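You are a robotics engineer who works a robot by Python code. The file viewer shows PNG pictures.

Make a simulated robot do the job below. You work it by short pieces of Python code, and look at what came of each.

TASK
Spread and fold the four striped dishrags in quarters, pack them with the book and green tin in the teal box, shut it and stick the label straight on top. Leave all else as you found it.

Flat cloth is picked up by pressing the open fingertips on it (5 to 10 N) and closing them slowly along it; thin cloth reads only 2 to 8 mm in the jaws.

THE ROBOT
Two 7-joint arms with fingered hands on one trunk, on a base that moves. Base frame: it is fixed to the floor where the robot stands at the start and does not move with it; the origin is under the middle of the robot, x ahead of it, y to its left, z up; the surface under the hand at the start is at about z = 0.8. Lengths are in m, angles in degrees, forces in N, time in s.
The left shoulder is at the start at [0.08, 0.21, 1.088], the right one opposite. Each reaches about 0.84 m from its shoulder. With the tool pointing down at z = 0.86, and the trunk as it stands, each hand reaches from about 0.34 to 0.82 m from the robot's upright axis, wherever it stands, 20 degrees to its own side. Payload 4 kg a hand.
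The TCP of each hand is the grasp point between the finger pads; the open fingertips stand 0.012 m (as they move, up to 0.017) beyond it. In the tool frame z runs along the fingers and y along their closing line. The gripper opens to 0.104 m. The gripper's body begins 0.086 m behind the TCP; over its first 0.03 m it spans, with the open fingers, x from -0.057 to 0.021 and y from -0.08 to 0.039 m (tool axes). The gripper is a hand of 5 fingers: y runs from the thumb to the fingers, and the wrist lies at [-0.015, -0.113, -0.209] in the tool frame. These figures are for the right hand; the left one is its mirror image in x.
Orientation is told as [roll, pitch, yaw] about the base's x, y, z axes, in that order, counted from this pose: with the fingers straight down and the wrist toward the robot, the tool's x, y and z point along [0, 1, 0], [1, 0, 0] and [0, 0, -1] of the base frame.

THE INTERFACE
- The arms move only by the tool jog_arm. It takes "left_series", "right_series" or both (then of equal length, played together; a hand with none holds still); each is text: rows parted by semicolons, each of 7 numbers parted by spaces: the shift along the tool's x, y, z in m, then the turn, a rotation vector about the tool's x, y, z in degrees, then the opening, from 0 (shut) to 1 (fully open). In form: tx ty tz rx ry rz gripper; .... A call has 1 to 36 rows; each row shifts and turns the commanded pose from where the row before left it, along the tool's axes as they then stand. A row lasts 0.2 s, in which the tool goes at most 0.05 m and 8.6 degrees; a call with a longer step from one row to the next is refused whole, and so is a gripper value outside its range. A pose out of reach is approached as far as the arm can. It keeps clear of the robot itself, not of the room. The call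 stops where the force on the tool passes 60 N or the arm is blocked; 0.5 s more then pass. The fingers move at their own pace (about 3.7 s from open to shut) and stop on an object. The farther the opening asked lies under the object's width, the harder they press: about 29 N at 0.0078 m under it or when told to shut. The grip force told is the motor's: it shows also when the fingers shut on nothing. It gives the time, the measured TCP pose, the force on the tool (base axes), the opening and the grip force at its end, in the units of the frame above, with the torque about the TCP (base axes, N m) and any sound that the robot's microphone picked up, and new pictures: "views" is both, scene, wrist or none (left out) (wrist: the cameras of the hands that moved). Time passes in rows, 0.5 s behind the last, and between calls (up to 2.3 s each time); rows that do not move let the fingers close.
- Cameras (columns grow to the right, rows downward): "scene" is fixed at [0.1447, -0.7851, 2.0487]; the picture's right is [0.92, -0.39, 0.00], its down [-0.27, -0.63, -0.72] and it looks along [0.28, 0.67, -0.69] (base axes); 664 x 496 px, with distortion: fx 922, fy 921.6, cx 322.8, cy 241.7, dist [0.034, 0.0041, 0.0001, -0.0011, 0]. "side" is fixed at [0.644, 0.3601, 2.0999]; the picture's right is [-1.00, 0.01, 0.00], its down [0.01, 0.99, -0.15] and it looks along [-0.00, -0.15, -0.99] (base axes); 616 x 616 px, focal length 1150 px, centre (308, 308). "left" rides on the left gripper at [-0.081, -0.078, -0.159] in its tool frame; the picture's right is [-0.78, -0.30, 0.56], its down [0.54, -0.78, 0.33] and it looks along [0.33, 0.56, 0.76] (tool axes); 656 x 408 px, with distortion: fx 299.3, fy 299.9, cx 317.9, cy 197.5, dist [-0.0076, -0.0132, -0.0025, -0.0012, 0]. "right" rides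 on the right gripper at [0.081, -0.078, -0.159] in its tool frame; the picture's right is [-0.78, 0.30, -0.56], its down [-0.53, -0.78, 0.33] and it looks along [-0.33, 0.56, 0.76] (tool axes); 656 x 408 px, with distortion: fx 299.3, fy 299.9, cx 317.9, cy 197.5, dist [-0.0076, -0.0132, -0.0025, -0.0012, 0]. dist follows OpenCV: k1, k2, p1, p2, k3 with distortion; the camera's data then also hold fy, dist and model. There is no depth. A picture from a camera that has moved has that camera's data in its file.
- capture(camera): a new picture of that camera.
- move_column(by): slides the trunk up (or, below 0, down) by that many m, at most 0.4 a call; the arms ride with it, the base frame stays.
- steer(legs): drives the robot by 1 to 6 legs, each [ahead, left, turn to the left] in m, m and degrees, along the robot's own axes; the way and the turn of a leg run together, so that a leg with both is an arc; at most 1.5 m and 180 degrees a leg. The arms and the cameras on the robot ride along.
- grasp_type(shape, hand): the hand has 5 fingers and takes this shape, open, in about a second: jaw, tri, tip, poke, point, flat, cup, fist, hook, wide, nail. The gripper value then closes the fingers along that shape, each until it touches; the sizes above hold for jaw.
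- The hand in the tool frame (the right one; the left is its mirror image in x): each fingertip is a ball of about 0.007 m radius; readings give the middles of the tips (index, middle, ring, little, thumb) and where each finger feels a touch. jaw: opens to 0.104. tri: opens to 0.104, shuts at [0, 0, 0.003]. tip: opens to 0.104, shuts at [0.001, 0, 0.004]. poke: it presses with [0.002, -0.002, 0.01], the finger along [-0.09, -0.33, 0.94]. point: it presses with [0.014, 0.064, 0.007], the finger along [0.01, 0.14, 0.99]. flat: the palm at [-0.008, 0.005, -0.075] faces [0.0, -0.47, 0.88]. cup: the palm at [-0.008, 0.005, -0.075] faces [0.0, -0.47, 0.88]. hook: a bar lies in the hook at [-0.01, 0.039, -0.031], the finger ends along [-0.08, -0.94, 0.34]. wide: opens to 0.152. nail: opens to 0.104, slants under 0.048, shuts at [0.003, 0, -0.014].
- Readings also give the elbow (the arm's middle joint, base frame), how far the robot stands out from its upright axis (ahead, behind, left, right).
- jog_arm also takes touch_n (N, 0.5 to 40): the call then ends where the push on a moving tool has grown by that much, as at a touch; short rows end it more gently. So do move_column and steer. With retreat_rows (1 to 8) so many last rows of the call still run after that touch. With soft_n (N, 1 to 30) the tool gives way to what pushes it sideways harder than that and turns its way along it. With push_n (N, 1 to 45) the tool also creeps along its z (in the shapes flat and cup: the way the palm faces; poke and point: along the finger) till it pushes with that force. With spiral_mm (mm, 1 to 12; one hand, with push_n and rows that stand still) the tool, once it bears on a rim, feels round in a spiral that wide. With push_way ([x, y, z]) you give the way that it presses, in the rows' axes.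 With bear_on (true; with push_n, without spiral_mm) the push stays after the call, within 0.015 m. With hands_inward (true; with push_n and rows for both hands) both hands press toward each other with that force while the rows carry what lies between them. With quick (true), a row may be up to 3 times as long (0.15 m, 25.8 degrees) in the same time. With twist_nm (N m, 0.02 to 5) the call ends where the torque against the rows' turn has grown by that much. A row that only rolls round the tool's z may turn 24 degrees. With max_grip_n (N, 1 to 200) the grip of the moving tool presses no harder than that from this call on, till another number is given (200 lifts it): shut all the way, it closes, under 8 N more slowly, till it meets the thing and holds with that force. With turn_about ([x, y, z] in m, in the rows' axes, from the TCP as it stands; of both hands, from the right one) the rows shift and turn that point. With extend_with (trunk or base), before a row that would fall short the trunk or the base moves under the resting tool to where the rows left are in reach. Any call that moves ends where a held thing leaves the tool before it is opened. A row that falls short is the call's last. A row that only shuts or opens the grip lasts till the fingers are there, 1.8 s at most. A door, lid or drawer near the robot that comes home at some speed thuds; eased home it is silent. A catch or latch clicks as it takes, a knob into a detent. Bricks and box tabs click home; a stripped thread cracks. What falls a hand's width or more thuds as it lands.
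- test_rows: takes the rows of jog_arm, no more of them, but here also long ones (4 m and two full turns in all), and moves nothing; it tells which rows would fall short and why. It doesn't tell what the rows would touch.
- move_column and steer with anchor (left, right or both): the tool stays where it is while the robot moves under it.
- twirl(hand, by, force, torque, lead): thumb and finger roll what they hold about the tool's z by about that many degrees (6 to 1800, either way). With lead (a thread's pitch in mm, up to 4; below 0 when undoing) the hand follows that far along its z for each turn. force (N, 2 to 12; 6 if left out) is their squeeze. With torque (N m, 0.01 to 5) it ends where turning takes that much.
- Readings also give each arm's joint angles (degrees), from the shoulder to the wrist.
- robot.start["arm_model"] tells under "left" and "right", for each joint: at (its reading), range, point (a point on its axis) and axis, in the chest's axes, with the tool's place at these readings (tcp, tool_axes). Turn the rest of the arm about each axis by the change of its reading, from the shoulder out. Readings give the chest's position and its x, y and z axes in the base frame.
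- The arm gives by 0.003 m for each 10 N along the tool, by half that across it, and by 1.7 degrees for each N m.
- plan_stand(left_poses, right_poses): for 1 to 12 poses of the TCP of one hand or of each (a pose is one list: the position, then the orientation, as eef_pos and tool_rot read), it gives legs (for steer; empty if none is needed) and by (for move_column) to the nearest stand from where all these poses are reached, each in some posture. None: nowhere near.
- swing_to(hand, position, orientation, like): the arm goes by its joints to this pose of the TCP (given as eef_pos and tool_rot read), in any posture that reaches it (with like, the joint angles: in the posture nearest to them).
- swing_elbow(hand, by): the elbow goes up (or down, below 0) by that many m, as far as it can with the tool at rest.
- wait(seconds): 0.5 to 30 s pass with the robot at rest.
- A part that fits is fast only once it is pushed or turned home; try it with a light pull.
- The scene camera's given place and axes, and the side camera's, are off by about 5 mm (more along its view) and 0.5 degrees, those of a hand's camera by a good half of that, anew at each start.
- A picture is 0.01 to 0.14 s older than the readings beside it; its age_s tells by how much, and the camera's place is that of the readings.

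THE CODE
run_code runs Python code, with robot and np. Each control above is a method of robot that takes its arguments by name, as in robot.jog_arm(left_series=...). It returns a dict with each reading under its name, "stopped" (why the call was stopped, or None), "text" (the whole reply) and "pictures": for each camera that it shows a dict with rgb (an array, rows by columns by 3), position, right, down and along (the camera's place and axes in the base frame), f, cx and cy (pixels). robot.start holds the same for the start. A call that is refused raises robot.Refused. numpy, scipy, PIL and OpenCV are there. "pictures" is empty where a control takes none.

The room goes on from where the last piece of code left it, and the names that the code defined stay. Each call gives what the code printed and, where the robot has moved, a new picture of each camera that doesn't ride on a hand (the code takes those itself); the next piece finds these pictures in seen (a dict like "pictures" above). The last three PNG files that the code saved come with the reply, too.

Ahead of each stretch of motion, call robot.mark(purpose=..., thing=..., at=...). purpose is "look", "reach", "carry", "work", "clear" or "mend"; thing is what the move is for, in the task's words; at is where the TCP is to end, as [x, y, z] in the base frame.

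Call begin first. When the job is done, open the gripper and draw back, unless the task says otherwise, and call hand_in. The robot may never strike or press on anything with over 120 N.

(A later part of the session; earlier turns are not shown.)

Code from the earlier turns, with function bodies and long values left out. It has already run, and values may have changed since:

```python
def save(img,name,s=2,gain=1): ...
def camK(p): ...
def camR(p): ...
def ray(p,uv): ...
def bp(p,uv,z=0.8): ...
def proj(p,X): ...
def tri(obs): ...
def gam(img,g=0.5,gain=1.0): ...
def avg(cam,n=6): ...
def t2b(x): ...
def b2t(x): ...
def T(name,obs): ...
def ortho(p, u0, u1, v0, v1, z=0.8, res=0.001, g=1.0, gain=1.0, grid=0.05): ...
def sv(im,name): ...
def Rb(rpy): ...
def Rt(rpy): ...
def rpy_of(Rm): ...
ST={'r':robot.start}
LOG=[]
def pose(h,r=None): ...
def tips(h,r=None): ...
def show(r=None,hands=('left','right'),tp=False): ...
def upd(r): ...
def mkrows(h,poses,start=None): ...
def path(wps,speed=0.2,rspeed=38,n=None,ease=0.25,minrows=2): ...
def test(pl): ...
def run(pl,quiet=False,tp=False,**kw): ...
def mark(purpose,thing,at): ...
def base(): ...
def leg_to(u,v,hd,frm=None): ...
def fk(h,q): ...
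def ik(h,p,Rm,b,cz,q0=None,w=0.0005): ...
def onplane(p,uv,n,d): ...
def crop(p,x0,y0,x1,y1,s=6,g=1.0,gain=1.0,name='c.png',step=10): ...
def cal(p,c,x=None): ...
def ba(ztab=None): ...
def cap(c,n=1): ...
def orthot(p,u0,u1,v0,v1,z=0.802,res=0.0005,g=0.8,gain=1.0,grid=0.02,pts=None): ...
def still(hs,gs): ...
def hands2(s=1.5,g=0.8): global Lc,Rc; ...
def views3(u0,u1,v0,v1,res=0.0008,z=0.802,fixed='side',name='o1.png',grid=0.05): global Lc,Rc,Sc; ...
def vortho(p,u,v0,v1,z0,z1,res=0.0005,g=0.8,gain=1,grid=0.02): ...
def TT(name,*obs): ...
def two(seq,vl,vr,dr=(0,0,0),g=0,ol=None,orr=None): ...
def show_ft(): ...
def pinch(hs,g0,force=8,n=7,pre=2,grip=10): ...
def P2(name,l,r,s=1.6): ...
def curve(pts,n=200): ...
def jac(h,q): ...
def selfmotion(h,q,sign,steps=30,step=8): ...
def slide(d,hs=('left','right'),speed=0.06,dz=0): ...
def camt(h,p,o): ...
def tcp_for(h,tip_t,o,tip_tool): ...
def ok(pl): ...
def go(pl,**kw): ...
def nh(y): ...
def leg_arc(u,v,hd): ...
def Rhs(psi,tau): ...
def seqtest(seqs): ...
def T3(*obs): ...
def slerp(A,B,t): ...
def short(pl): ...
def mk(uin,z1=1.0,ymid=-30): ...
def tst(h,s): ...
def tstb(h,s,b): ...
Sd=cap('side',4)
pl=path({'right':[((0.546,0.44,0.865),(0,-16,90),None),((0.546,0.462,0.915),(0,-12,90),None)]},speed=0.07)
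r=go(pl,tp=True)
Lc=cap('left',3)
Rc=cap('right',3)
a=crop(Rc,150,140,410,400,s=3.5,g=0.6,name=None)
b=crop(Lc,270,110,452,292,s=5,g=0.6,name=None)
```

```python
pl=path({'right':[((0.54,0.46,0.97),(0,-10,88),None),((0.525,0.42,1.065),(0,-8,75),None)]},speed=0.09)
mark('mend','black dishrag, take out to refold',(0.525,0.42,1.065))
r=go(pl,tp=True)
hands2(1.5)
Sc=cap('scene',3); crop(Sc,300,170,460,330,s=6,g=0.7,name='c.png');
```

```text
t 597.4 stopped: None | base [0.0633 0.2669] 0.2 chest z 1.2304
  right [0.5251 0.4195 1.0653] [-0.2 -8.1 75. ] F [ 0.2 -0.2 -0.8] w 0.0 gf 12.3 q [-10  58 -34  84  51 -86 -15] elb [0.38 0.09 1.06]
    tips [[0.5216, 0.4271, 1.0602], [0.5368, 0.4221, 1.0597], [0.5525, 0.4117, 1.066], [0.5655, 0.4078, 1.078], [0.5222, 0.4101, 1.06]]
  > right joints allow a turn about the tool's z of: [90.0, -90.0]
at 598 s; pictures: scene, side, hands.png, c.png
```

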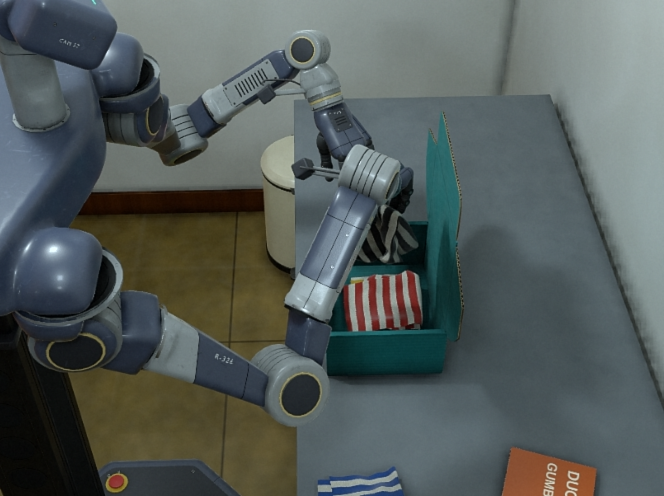

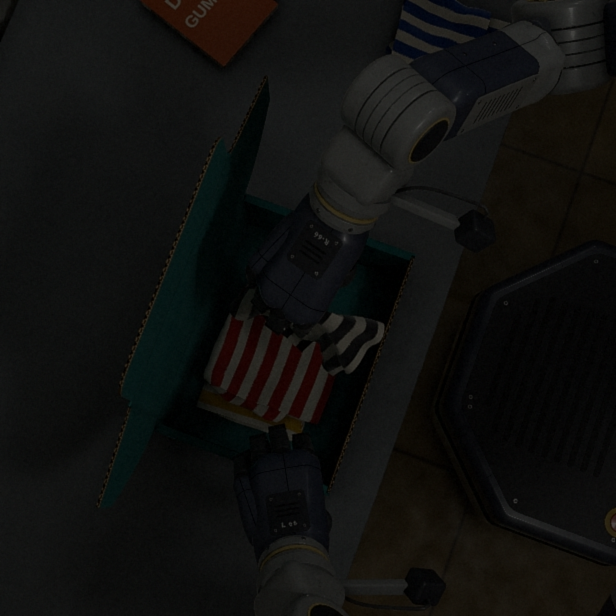

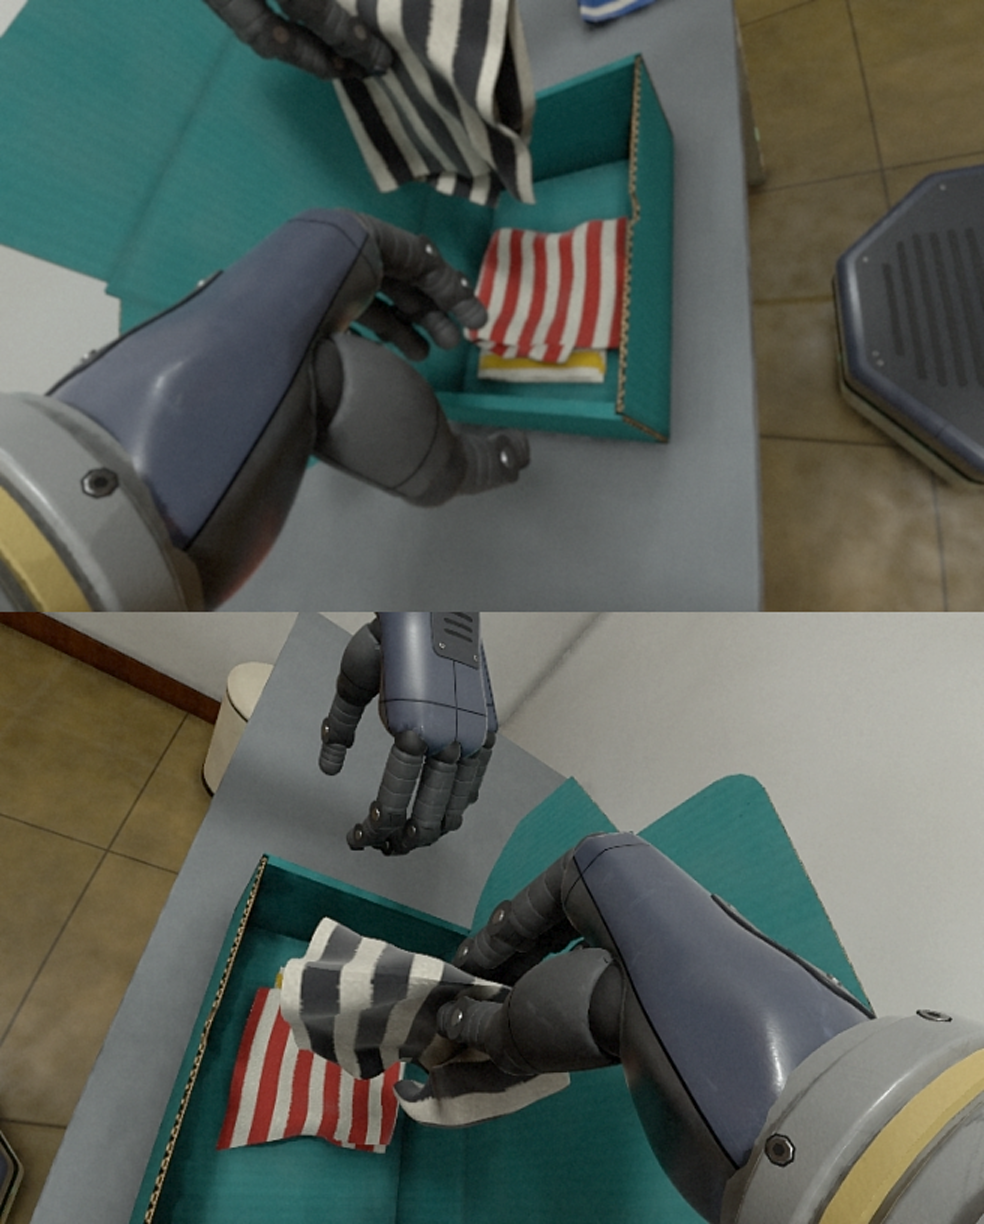

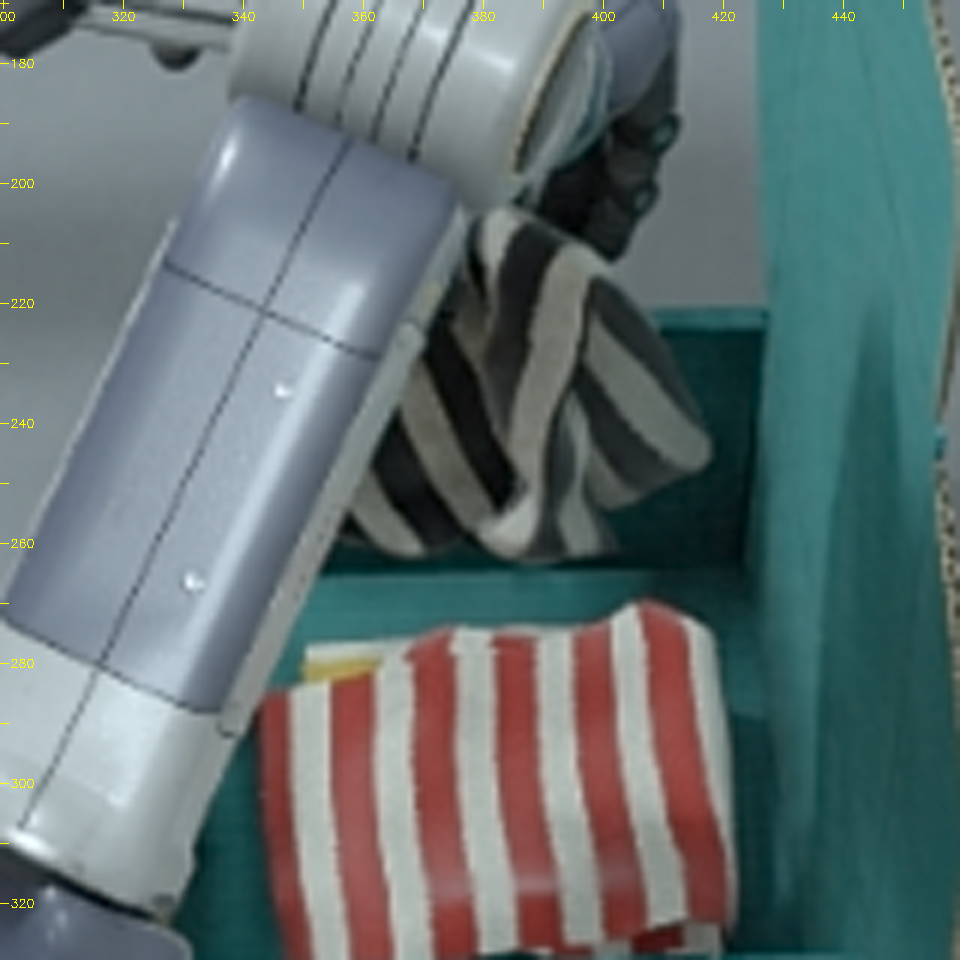

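```python
print('skirting',b2t(bp(Sc,np.array([[100,215.],[250,210]]),0.0)))
print('bin',b2t(bp(Sc,np.array([[280,275.]]),0.0)))
mx=0
for r in LOG:
    if 'left_elbow' in r:
        mx=max(mx,b2t(r['left_elbow'])[1])
print('max left elbow v so far',mx)
for r in LOG:
    if 225<r['time']<300:
        b=r['robot x, y, heading']
        print(r['time'],np.round(b2t([b[0],b[1],0])[:2],2),*[ (pose(h,r)[0].round(3).tolist(),np.round(rpy_of(pose(h,r)[1])).tolist(),r[h+'_grip_width']) for h in ('left','right')])
```

```text
skirting [[-0.2696  1.6161  0.    ]
 [ 0.2253  1.624   0.    ]]
bin [[0.3269 1.319  0.    ]]
max left elbow v so far 1.437584605859515
225.4 [-0.02  0.94] ([0.433, 1.061, 0.83], [0.0, -5.0, 57.0], 0.0) ([0.434, 0.862, 0.829], [30.0, -12.0, 12.0], 0.005)
226.8 [-0.02  0.94] ([0.438, 1.073, 0.832], [0.0, -5.0, 57.0], 0.0314) ([0.434, 0.862, 0.83], [30.0, -12.0, 12.0], 0.005)
230.9 [-0.02  0.94] ([0.5, 1.059, 0.9], [0.0, 0.0, -20.0], 0.0316) ([0.434, 0.862, 0.83], [30.0, -12.0, 12.0], 0.005)
232.3 [-0.02  0.94] ([0.5, 1.06, 0.9], [0.0, 0.0, -20.0], 0.0316) ([0.424, 0.863, 0.836], [30.0, -12.0, 12.0], 0.035)
235.2 [-0.02  0.94] ([0.535, 1.06, 0.896], [0.0, -0.0, -20.0], 0.0972) ([0.522, 0.871, 0.85], [0.0, -2.0, 8.0], 0.0406)
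241.0 [-0.02  0.94] ([0.546, 0.973, 0.818], [-0.0, 0.0, -42.0], 0.0972) ([0.522, 0.871, 0.814], [-0.0, -2.0, 27.0], 0.0409)
241.9 [-0.02  0.94] ([0.546, 0.973, 0.818], [-0.0, 0.0, -42.0], 0.0972) ([0.522, 0.871, 0.813], [-0.0, -2.0, 27.0], 0.0414)
245.5 [-0.02  0.94] ([0.534, 1.1, 0.82], [-0.0, -0.0, -5.0], 0.0972) ([0.522, 0.871, 0.814], [-0.0, -2.0, 27.0], 0.0406)
253.0 [-0.02  0.94] ([0.524, 0.98, 0.813], [0.0, -2.0, -42.0], 0.0428) ([0.522, 0.87, 0.814], [-0.0, -2.0, 27.0], 0.0412)
253.7 [-0.02  0.94] ([0.524, 0.98, 0.813], [0.0, -1.0, -42.0], 0.0431) ([0.522, 0.871, 0.814], [-0.0, -2.0, 27.0], 0.0414)
256.8 [-0.02  0.94] ([0.523, 1.094, 0.812], [0.0, -1.0, -42.0], 0.0431) ([0.522, 0.985, 0.813], [-0.0, -2.0, 27.0], 0.0417)
263.6 [-0.02  0.94] ([0.523, 0.974, 0.813], [0.0, -1.0, -42.0], 0.0428) ([0.521, 0.867, 0.814], [-0.0, -2.0, 27.0], 0.0409)
265.6 [-0.02  0.94] ([0.516, 1.079, 0.837], [-0.0, -2.0, -8.0], 0.044) ([0.522, 0.881, 0.838], [0.0, -2.0, 8.0], 0.0409)
267.5 [-0.02  0.94] ([0.52, 1.069, 0.815], [0.0, -2.0, -8.0], 0.044) ([0.522, 0.877, 0.814], [0.0, -2.0, 8.0], 0.0409)
272.4 [-0.02  0.94] ([0.521, 1.069, 0.811], [0.0, -2.0, -8.0], 0.0098) ([0.524, 0.877, 0.811], [0.0, -2.0, 8.0], 0.0137)
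275.7 [-0.02  0.94] ([0.384, 1.07, 0.942], [-0.0, -2.0, -8.0], 0.0073) ([0.386, 0.877, 0.942], [-0.0, -1.0, 8.0], 0.0098)
280.0 [-0.02  0.94] ([0.555, 1.069, 0.826], [-0.0, -2.0, -8.0], 0.0073) ([0.557, 0.877, 0.826], [0.0, -2.0, 8.0], 0.0098)
283.7 [-0.02  0.94] ([0.555, 1.07, 0.826], [-0.0, -2.0, -8.0], 0.0073) ([0.506, 0.849, 0.845], [0.0, -2.0, 12.0], 0.0412)
285.0 [-0.02  0.94] ([0.555, 1.07, 0.826], [-0.0, -2.0, -8.0], 0.0073) ([0.507, 0.852, 0.814], [0.0, -2.0, 12.0], 0.0412)
288.2 [-0.02  0.94] ([0.555, 1.07, 0.826], [-0.0, -2.0, -8.0], 0.0073) ([0.509, 0.852, 0.811], [0.0, -3.0, 12.0], 0.0179)
290.3 [-0.02  0.94] ([0.555, 1.07, 0.826], [-0.0, -2.0, -8.0], 0.0073) ([0.524, 0.858, 0.867], [-0.0, -1.0, 2.0], 0.0081)
292.4 [-0.02  0.94] ([0.555, 1.07, 0.826], [-0.0, -2.0, -8.0], 0.0073) ([0.479, 0.869, 0.82], [-0.0, -2.0, -9.0], 0.0045)
295.3 [-0.02  0.94] ([0.555, 1.07, 0.826], [-0.0, -2.0, -8.0], 0.0073) ([0.471, 0.875, 0.866], [-0.0, -2.0, -9.0], 0.0406)
299.4 [-0.02  0.94] ([0.487, 1.035, 0.845], [0.0, -2.0, -32.0], 0.0409) ([0.475, 0.885, 0.83], [-0.0, -2.0, 8.0], 0.0406)
at 598 s; pictures: none, as the robot has not moved
```

```python
mark('mend','black dishrag, carry to free table space',(0.52,0.89,0.826))
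r=upd(robot.steer(legs=[leg_arc(0.005,0.87,0)])); show()
pl=path({'right':[((0.505,1.0,0.95),(0,-6,86),None),((0.52,0.975,0.895),(0,-7,90),None),((0.52,0.93,0.85),(0,-12,90),None),((0.52,0.885,0.824),(0,-22,90),None)]},speed=0.13)
print(len(pl['right']),short(pl))
r=go(pl,tp=True)
hands2(1.5)
```

```text
t 601.6 stopped: None | base [-0.0021  0.8755] 0.9 chest z 1.2304
  left [0.4071 1.1843 0.9968] [  0.   -3.3 -58.8] F [-0.4  1.5  1.8] w 0.0468 gf 0.1 q [  75   48  -54  101   82 -100  -48] elb [0.11 1.3  1.02]
  right [0.4591 1.035  1.0656] [ 0.  -8.1 75.7] F [ 0.  -0.9 -0.4] w 0.0 gf 11.9 q [-10  57 -34  84  51 -86 -15] elb [0.32 0.7  1.06]
16 every row is in reach
t 605.8 stopped: None | base [-0.0021  0.8758] 0.9 chest z 1.2304
  right [0.5207 0.8861 0.8244] [  0.1 -22.   89.8] F [-0.7  1.6  0.5] w 0.0 gf 11.9 q [  9  36 -25  53  74 -78 -87] elb [0.24 0.64 0.98]
    tips [[0.5153, 0.8936, 0.8211], [0.5313, 0.8928, 0.8202], [0.5492, 0.8855, 0.8248], [0.5628, 0.8822, 0.8363], [0.5203, 0.8778, 0.8169]]
  > right joints allow a turn about the tool's z of: [240.0, -60.0]
at 606 s; pictures: scene, side, hands.png
```

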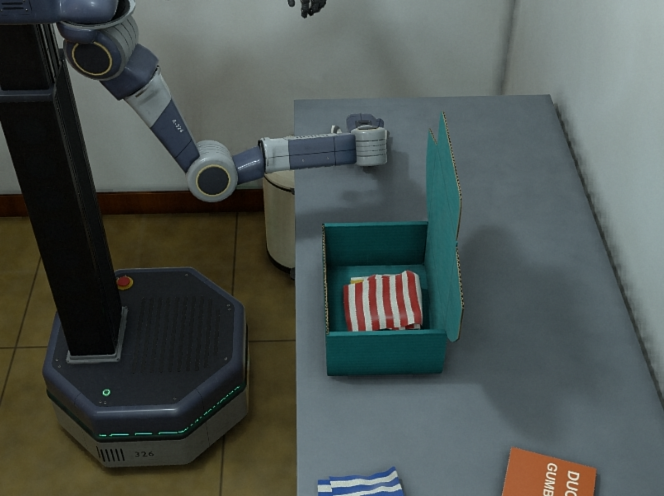

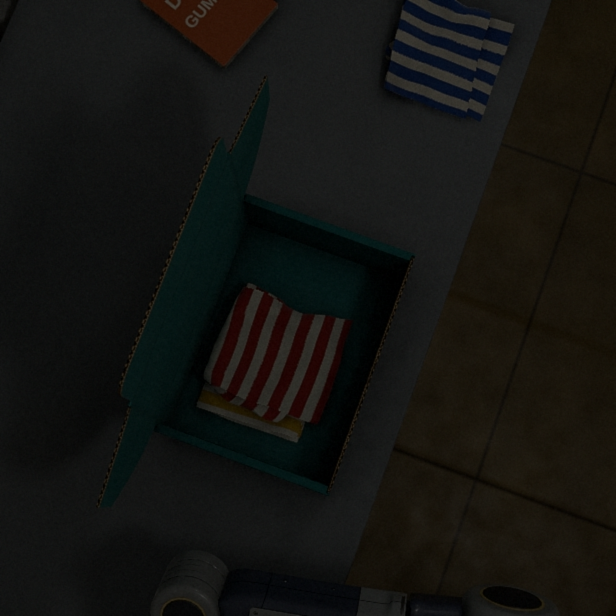

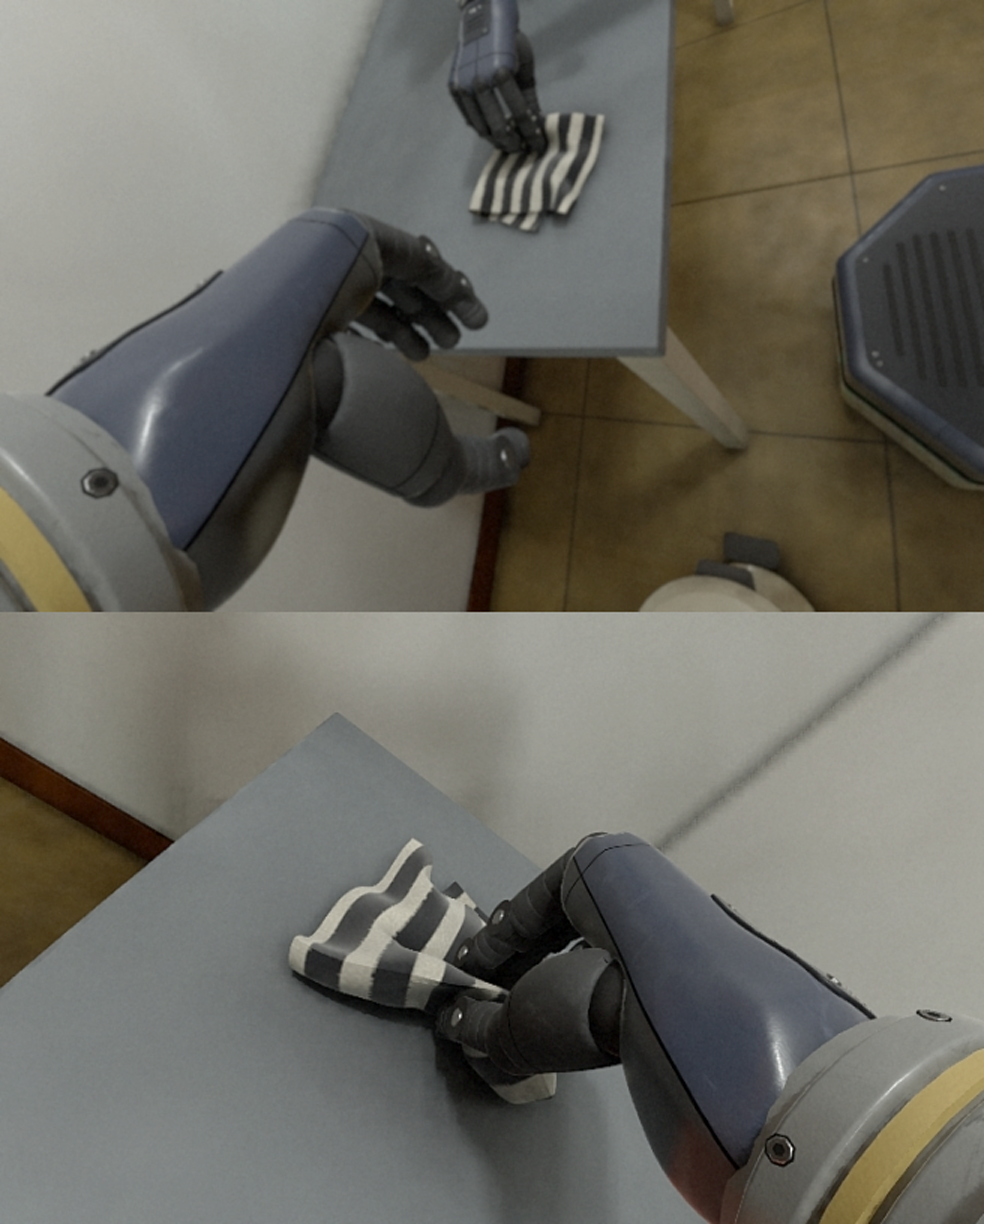

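```python
p0,R_=pose('right'); pL,RL=pose('left')
pl=path({'right':[((0.52,0.868,0.835),(0,-18,90),0.33),((0.515,0.885,0.885),(0,-8,70),0.33),((0.505,0.955,0.875),(0,-2,20),0.35)],
         'left':[((0.42,1.17,0.985),None,0.4),((0.46,1.15,0.95),(0,-3,-55),0.4),((0.48,1.13,0.92),(0,-2,-50),0.4)]},speed=0.12)
pl['right']=[(p0,R_,0.17),(p0,R_,0.3)]+[(a,b,max(g,0.33)) for a,b,g in pl['right']]
pl['left']=[(pL,RL,0.45)]*2+pl['left']
mark('mend','black dishrag, stray corner',(0.505,0.955,0.875))
r=go(pl,tp=True)
views3(0.42,0.64,0.82,1.05,res=0.0004,z=0.804,fixed='scene',grid=0.02)
hands2(1.5)
```

```text
t 611.2 stopped: None | base [-0.0021  0.8758] 0.9 chest z 1.2304
  right [0.5044 0.9543 0.8739] [-0.2 -1.9 20.3] F [ 0.5 -1.3  0.1] w 0.0356 gf 0.0 q [-11  30 -34  85  -1 -75  28] elb [0.22 0.69 0.96]
    tips [[0.5258, 0.9684, 0.8701], [0.5318, 0.9518, 0.8706], [0.539, 0.9375, 0.8746], [0.5454, 0.9244, 0.8871], [0.48, 0.9456, 0.8706]]
  left [0.4807 1.1294 0.9198] [  0.   -1.9 -50.3] F [-2.1  1.   1.2] w 0.0431 gf 0.0 q [ 62  41 -60  94  65 -83 -41] elb [0.14 1.27 1.  ]
    tips [[0.4931, 1.1043, 0.9163], [0.5069, 1.1138, 0.9174], [0.5201, 1.1257, 0.92], [0.5334, 1.1333, 0.9324], [0.4627, 1.1522, 0.9156]]
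  > left joints allow a turn about the tool's z of: [150.0, -110.0]
  > right joints allow a turn about the tool's z of: [120.0, -130.0]
at 611 s; pictures: scene, side, o1.png, hands.png
```

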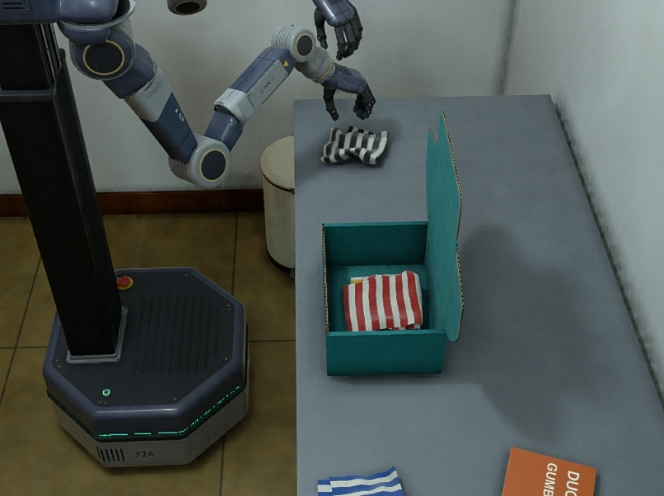

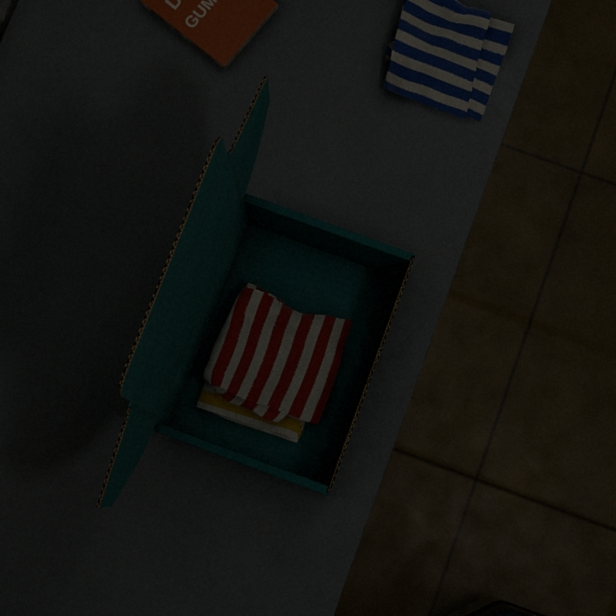

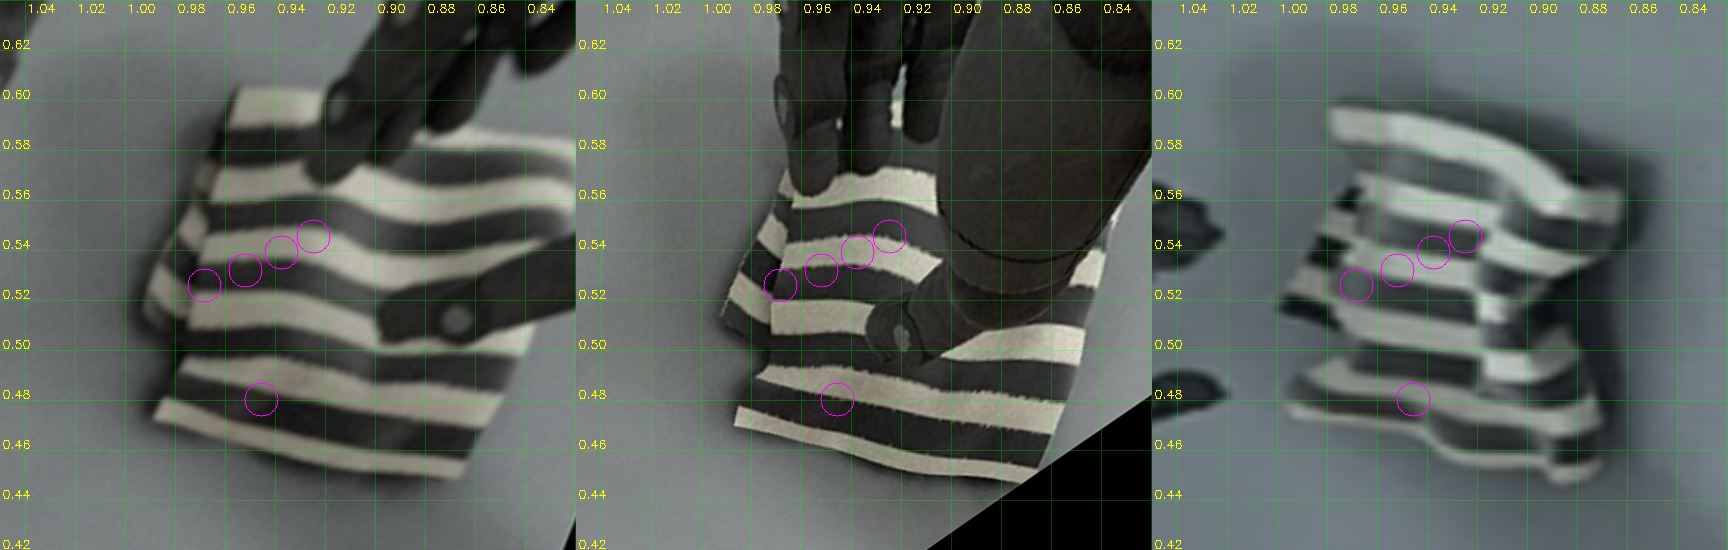

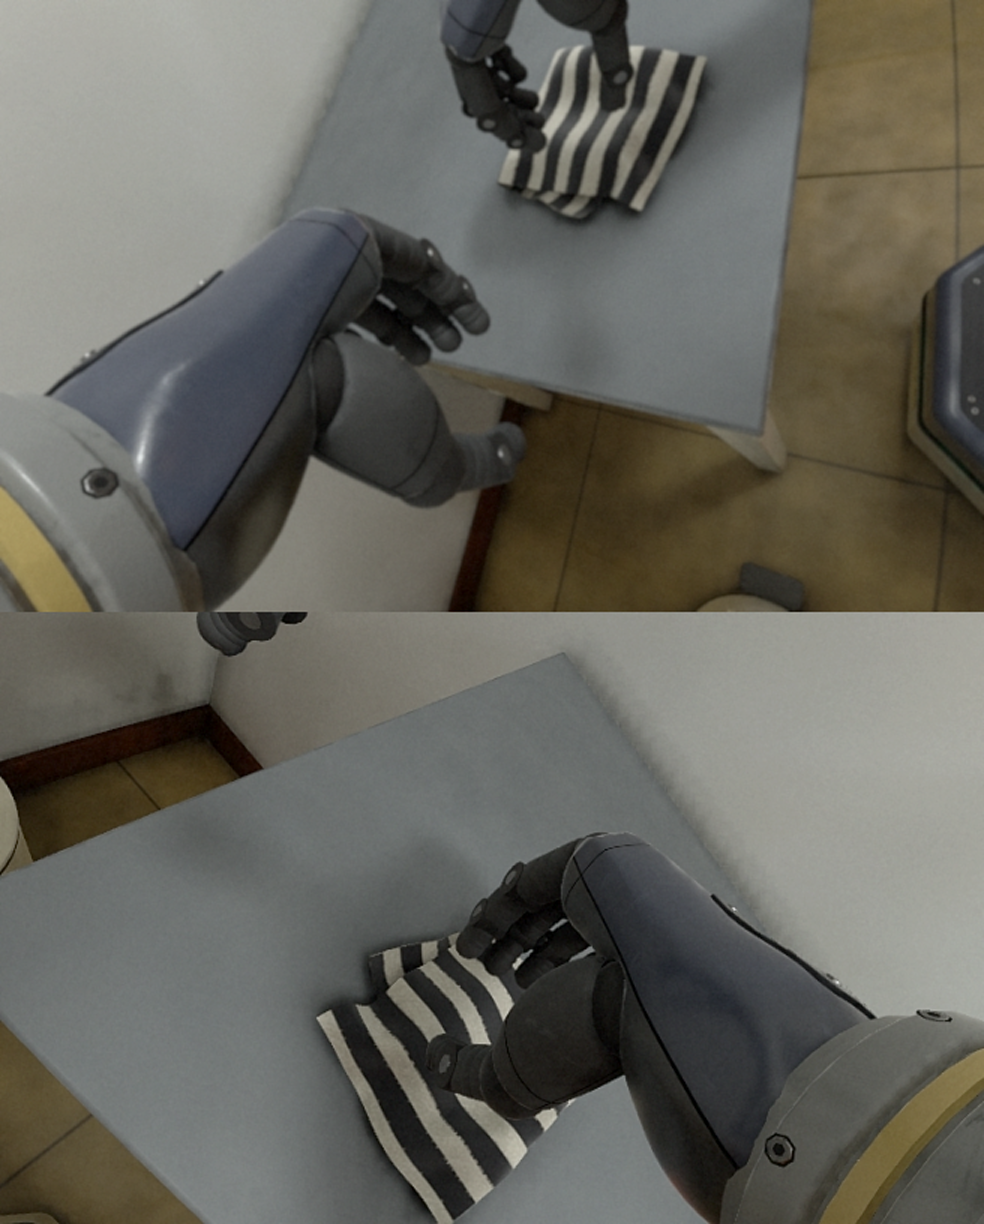

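```python
mark('mend','black dishrag, open the second fold',(0.534,0.974,0.814))
r=go(path({'right':[((0.528,0.972,0.84),(0,-2,-18),0.35),((0.534,0.975,0.8155),(0,-2,-25),0.35)]},speed=0.1),tp=True)
r=pinch(['right'],0.35,force=7,n=6,grip=10)
if r['right_grip_force']>3:
    p=pose('right')[0]
    r=go(path({'right':[(p+[0,-0.003,0.02],None,None),(p+[-0.005,-0.025,0.065],(0,-2,-22),None)]},speed=0.08),tp=True)
hands2(1.5)
```

```text
t 613.4 stopped: None | base [-0.0021  0.8758] 0.9 chest z 1.2304
  right [0.5345 0.9756 0.8161] [  0.2  -2.1 -25.1] F [ 0.  -0.9  1. ] w 0.0356 gf 0.0 q [-32  43 -28  52 -20 -84  82] elb [0.25 0.76 1.  ]
    tips [[0.5596, 0.9703, 0.8124], [0.552, 0.9544, 0.8128], [0.5468, 0.9392, 0.8167], [0.542, 0.9254, 0.8291], [0.5112, 0.9869, 0.8127]]
  > right joints allow a turn about the tool's z of: [30.0, -140.0]
t 616.4 stopped: None | base [-0.0021  0.8758] 0.9 chest z 1.2305
  right [0.5352 0.9749 0.812 ] [  0.1  -2.4 -24.9] F [ 1.4 -1.2  7. ] w 0.0115 gf 10.1 q [-32  43 -28  51 -20 -83  82] elb [0.25 0.76 1.  ]
    tips [[0.5458, 0.9775, 0.8108], [0.5397, 0.9614, 0.8103], [0.5317, 0.9461, 0.8123], [0.5272, 0.9316, 0.8246], [0.5327, 0.9771, 0.8135]]
  > left_mean force: [-1.64, 1.72, 1.07]
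  > right_mean force: [0.62, -1.44, 5.44]
  > right joints allow a turn about the tool's z of: [30.0, -140.0]
t 617.4 stopped: stopped in row 4 (right hand): the held thing left the tool; the commanded pose is now the measured one | base [-0.0021  0.8758] 0.9 chest z 1.2304
  right [0.5337 0.9657 0.8463] [  0.4  -2.2 -24.9] F [-0.3 -0.6 -1.9] w 0.0 gf 2.1 q [-30  42 -28  59 -20 -88  78] elb [0.25 0.76 1.  ]
    tips [[0.5431, 0.9682, 0.8418], [0.534, 0.9526, 0.8423], [0.5246, 0.9399, 0.8465], [0.5196, 0.925, 0.858], [0.5293, 0.9684, 0.8443]]
  > right joints allow a turn about the tool's z of: [50.0, -150.0]
  > stopped in row 4 (right hand): the held thing left the tool; the commanded pose is now the measured one
  off goal right [ 0.0034  0.0158 -0.0307]
at 617 s; pictures: scene, side, hands.png
```

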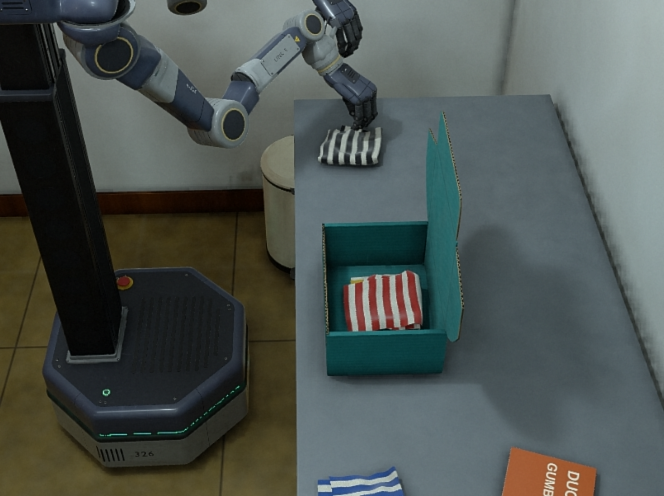

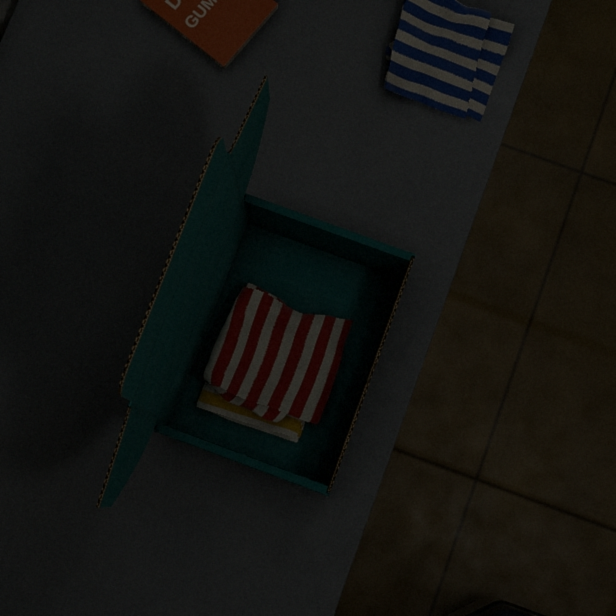

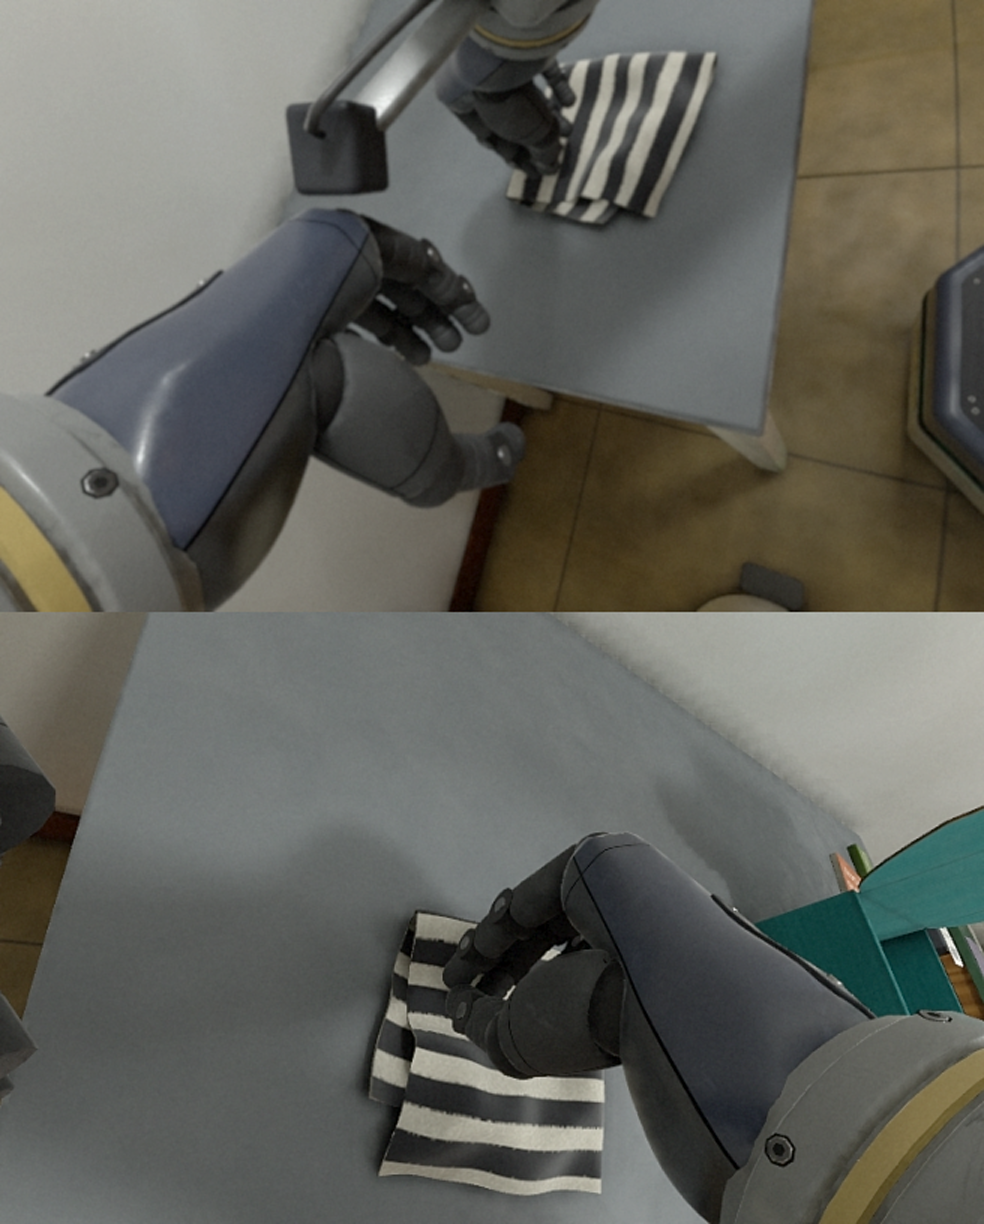

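```python
views3(0.42,0.64,0.82,1.05,res=0.0004,z=0.805,fixed='scene',grid=0.02)
```

```text
at 617 s; pictures: o1.png
```

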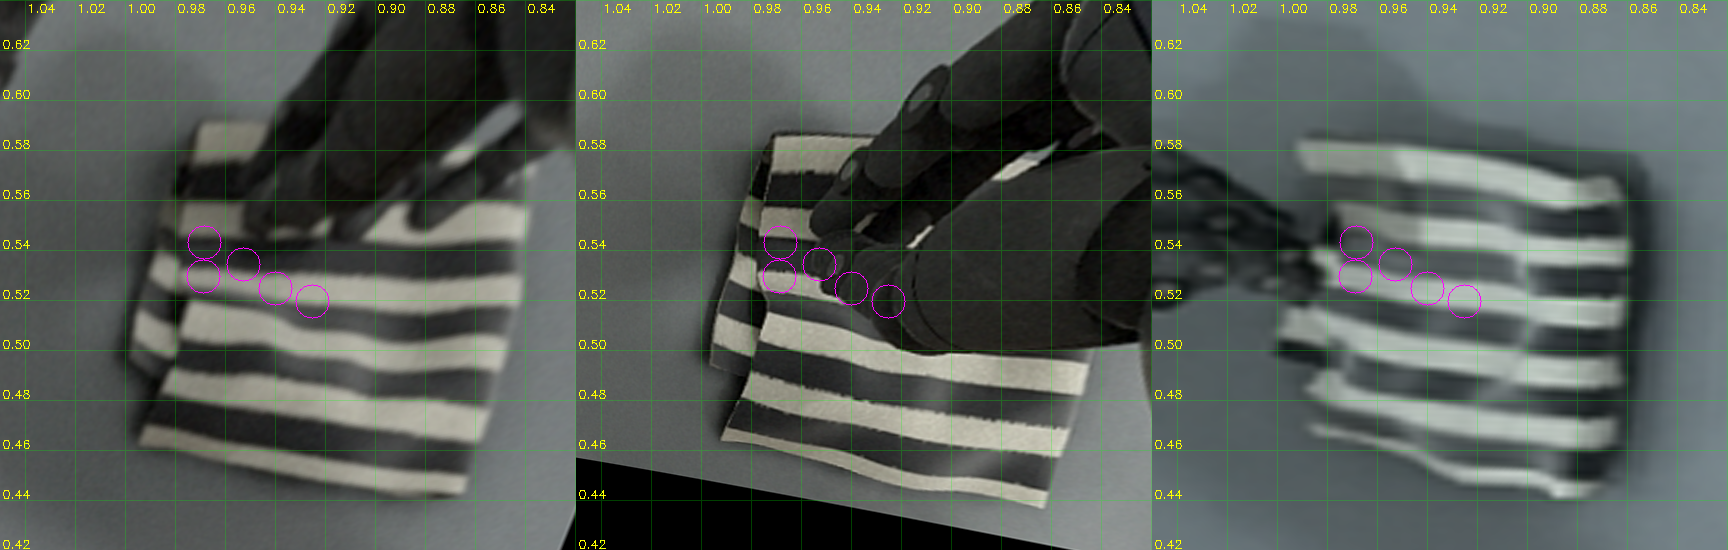

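```python
pl=path({'right':[((0.50,0.92,0.875),(0,-10,-15),0.2),((0.42,0.885,0.885),(0,-28,-2),0.5),((0.32,0.875,0.85),(0,-50,5),0.7),((0.295,0.885,0.795),(0,-58,5),0.75)],
         'left':[((0.485,1.125,0.92),(0,-2,-52),0.45),((0.53,1.04,0.90),(0,-2,-72),0.45),((0.553,0.935,0.865),(0,-2,-94),0.45),((0.555,0.922,0.819),(0,-2,-98),0.45)]},speed=0.17)
print(len(pl['left']),short(pl))
print(min(np.linalg.norm(camt('left',a[0],a[1])-camt('right',b[0],b[1])) for a,b in zip(pl['left'],pl['right'])))
def tst2(s):
    return tst('right',[(p,R) for p,R,g in pl['right']][2::3]+[pl['right'][-1][:2]]+s)[:150]
for mid in [[((0.385,0.89,0.915),(0,-55,30)),((0.42,0.88,1.03),(0,-35,60))],[((0.385,0.89,0.915),(0,-45,20)),((0.42,0.88,1.03),(0,-25,55))]]:
    print(tst2([((0.385,0.90,0.817),(0,-58,5))]+mid+[((0.46,0.9,1.04),(0,-8,90))]))
```

```text
14 every row is in reach
0.13864518821877947
every row is in reach
every row is in reach
at 617 s; pictures: scene, side
```

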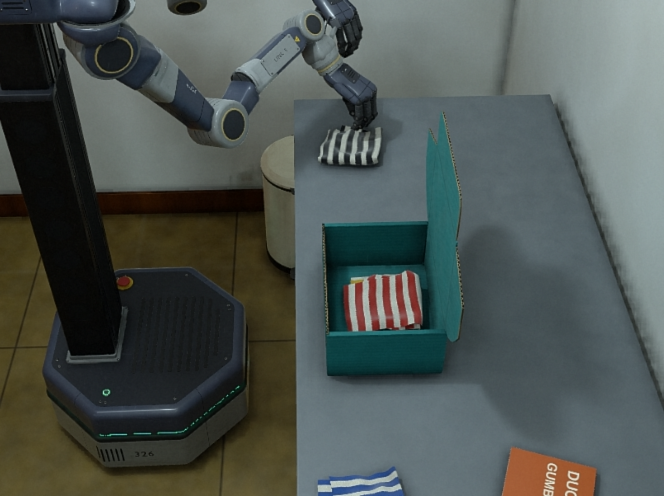

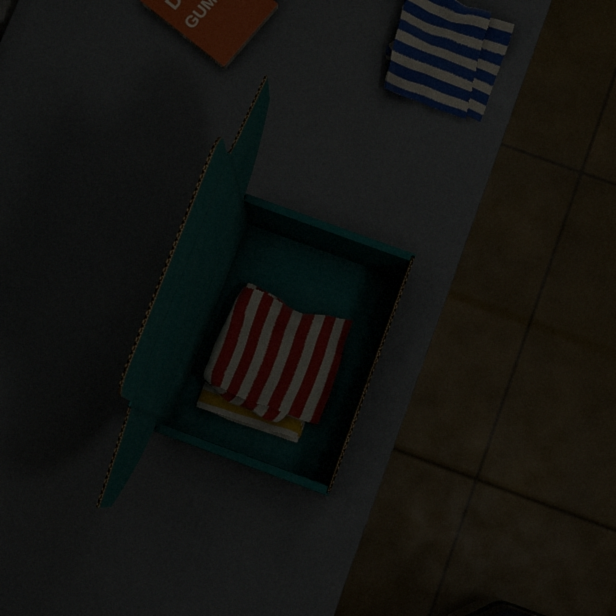

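```python
mark('mend','black dishrag, take it by its open side',(0.555,0.922,0.819))
r=go(pl,tp=True)
hands2(1.5)
Rc=cap('right',3); crop(Rc,220,130,380,270,s=7,g=0.6,name='c.png');
```

```text
t 621.4 stopped: None | base [-0.0021  0.8758] 0.9 chest z 1.2309
  right [0.2947 0.8853 0.7952] [  0. -58.   5.] F [ 0.4 -0.3 -2.2] w 0.0795 gf 0.0 q [ -30  -21  -38   73 -120  -76  125] elb [-0.02  0.6   0.96]
    tips [[0.3223, 0.8943, 0.8321], [0.3229, 0.8768, 0.8308], [0.3222, 0.8592, 0.8346], [0.3121, 0.8437, 0.8427], [0.272, 0.8837, 0.7534]]
  left [0.5554 0.9224 0.8183] [ -0.   -1.8 -97.9] F [-1.3  0.3  0.7] w 0.0465 gf 0.1 q [ 10  56 -56  38  83 -76 -86] elb [0.31 1.15 1.06]
    tips [[0.5453, 0.8926, 0.8153], [0.5611, 0.8914, 0.8151], [0.5798, 0.8879, 0.8195], [0.5934, 0.8836, 0.8314], [0.5601, 0.9532, 0.8138]]
  > left joints allow a turn about the tool's z of: [20.0, -200.0]
  > right joints allow a turn about the tool's z of: [40.0, -110.0]
at 621 s; pictures: scene, side, hands.png, c.png
```

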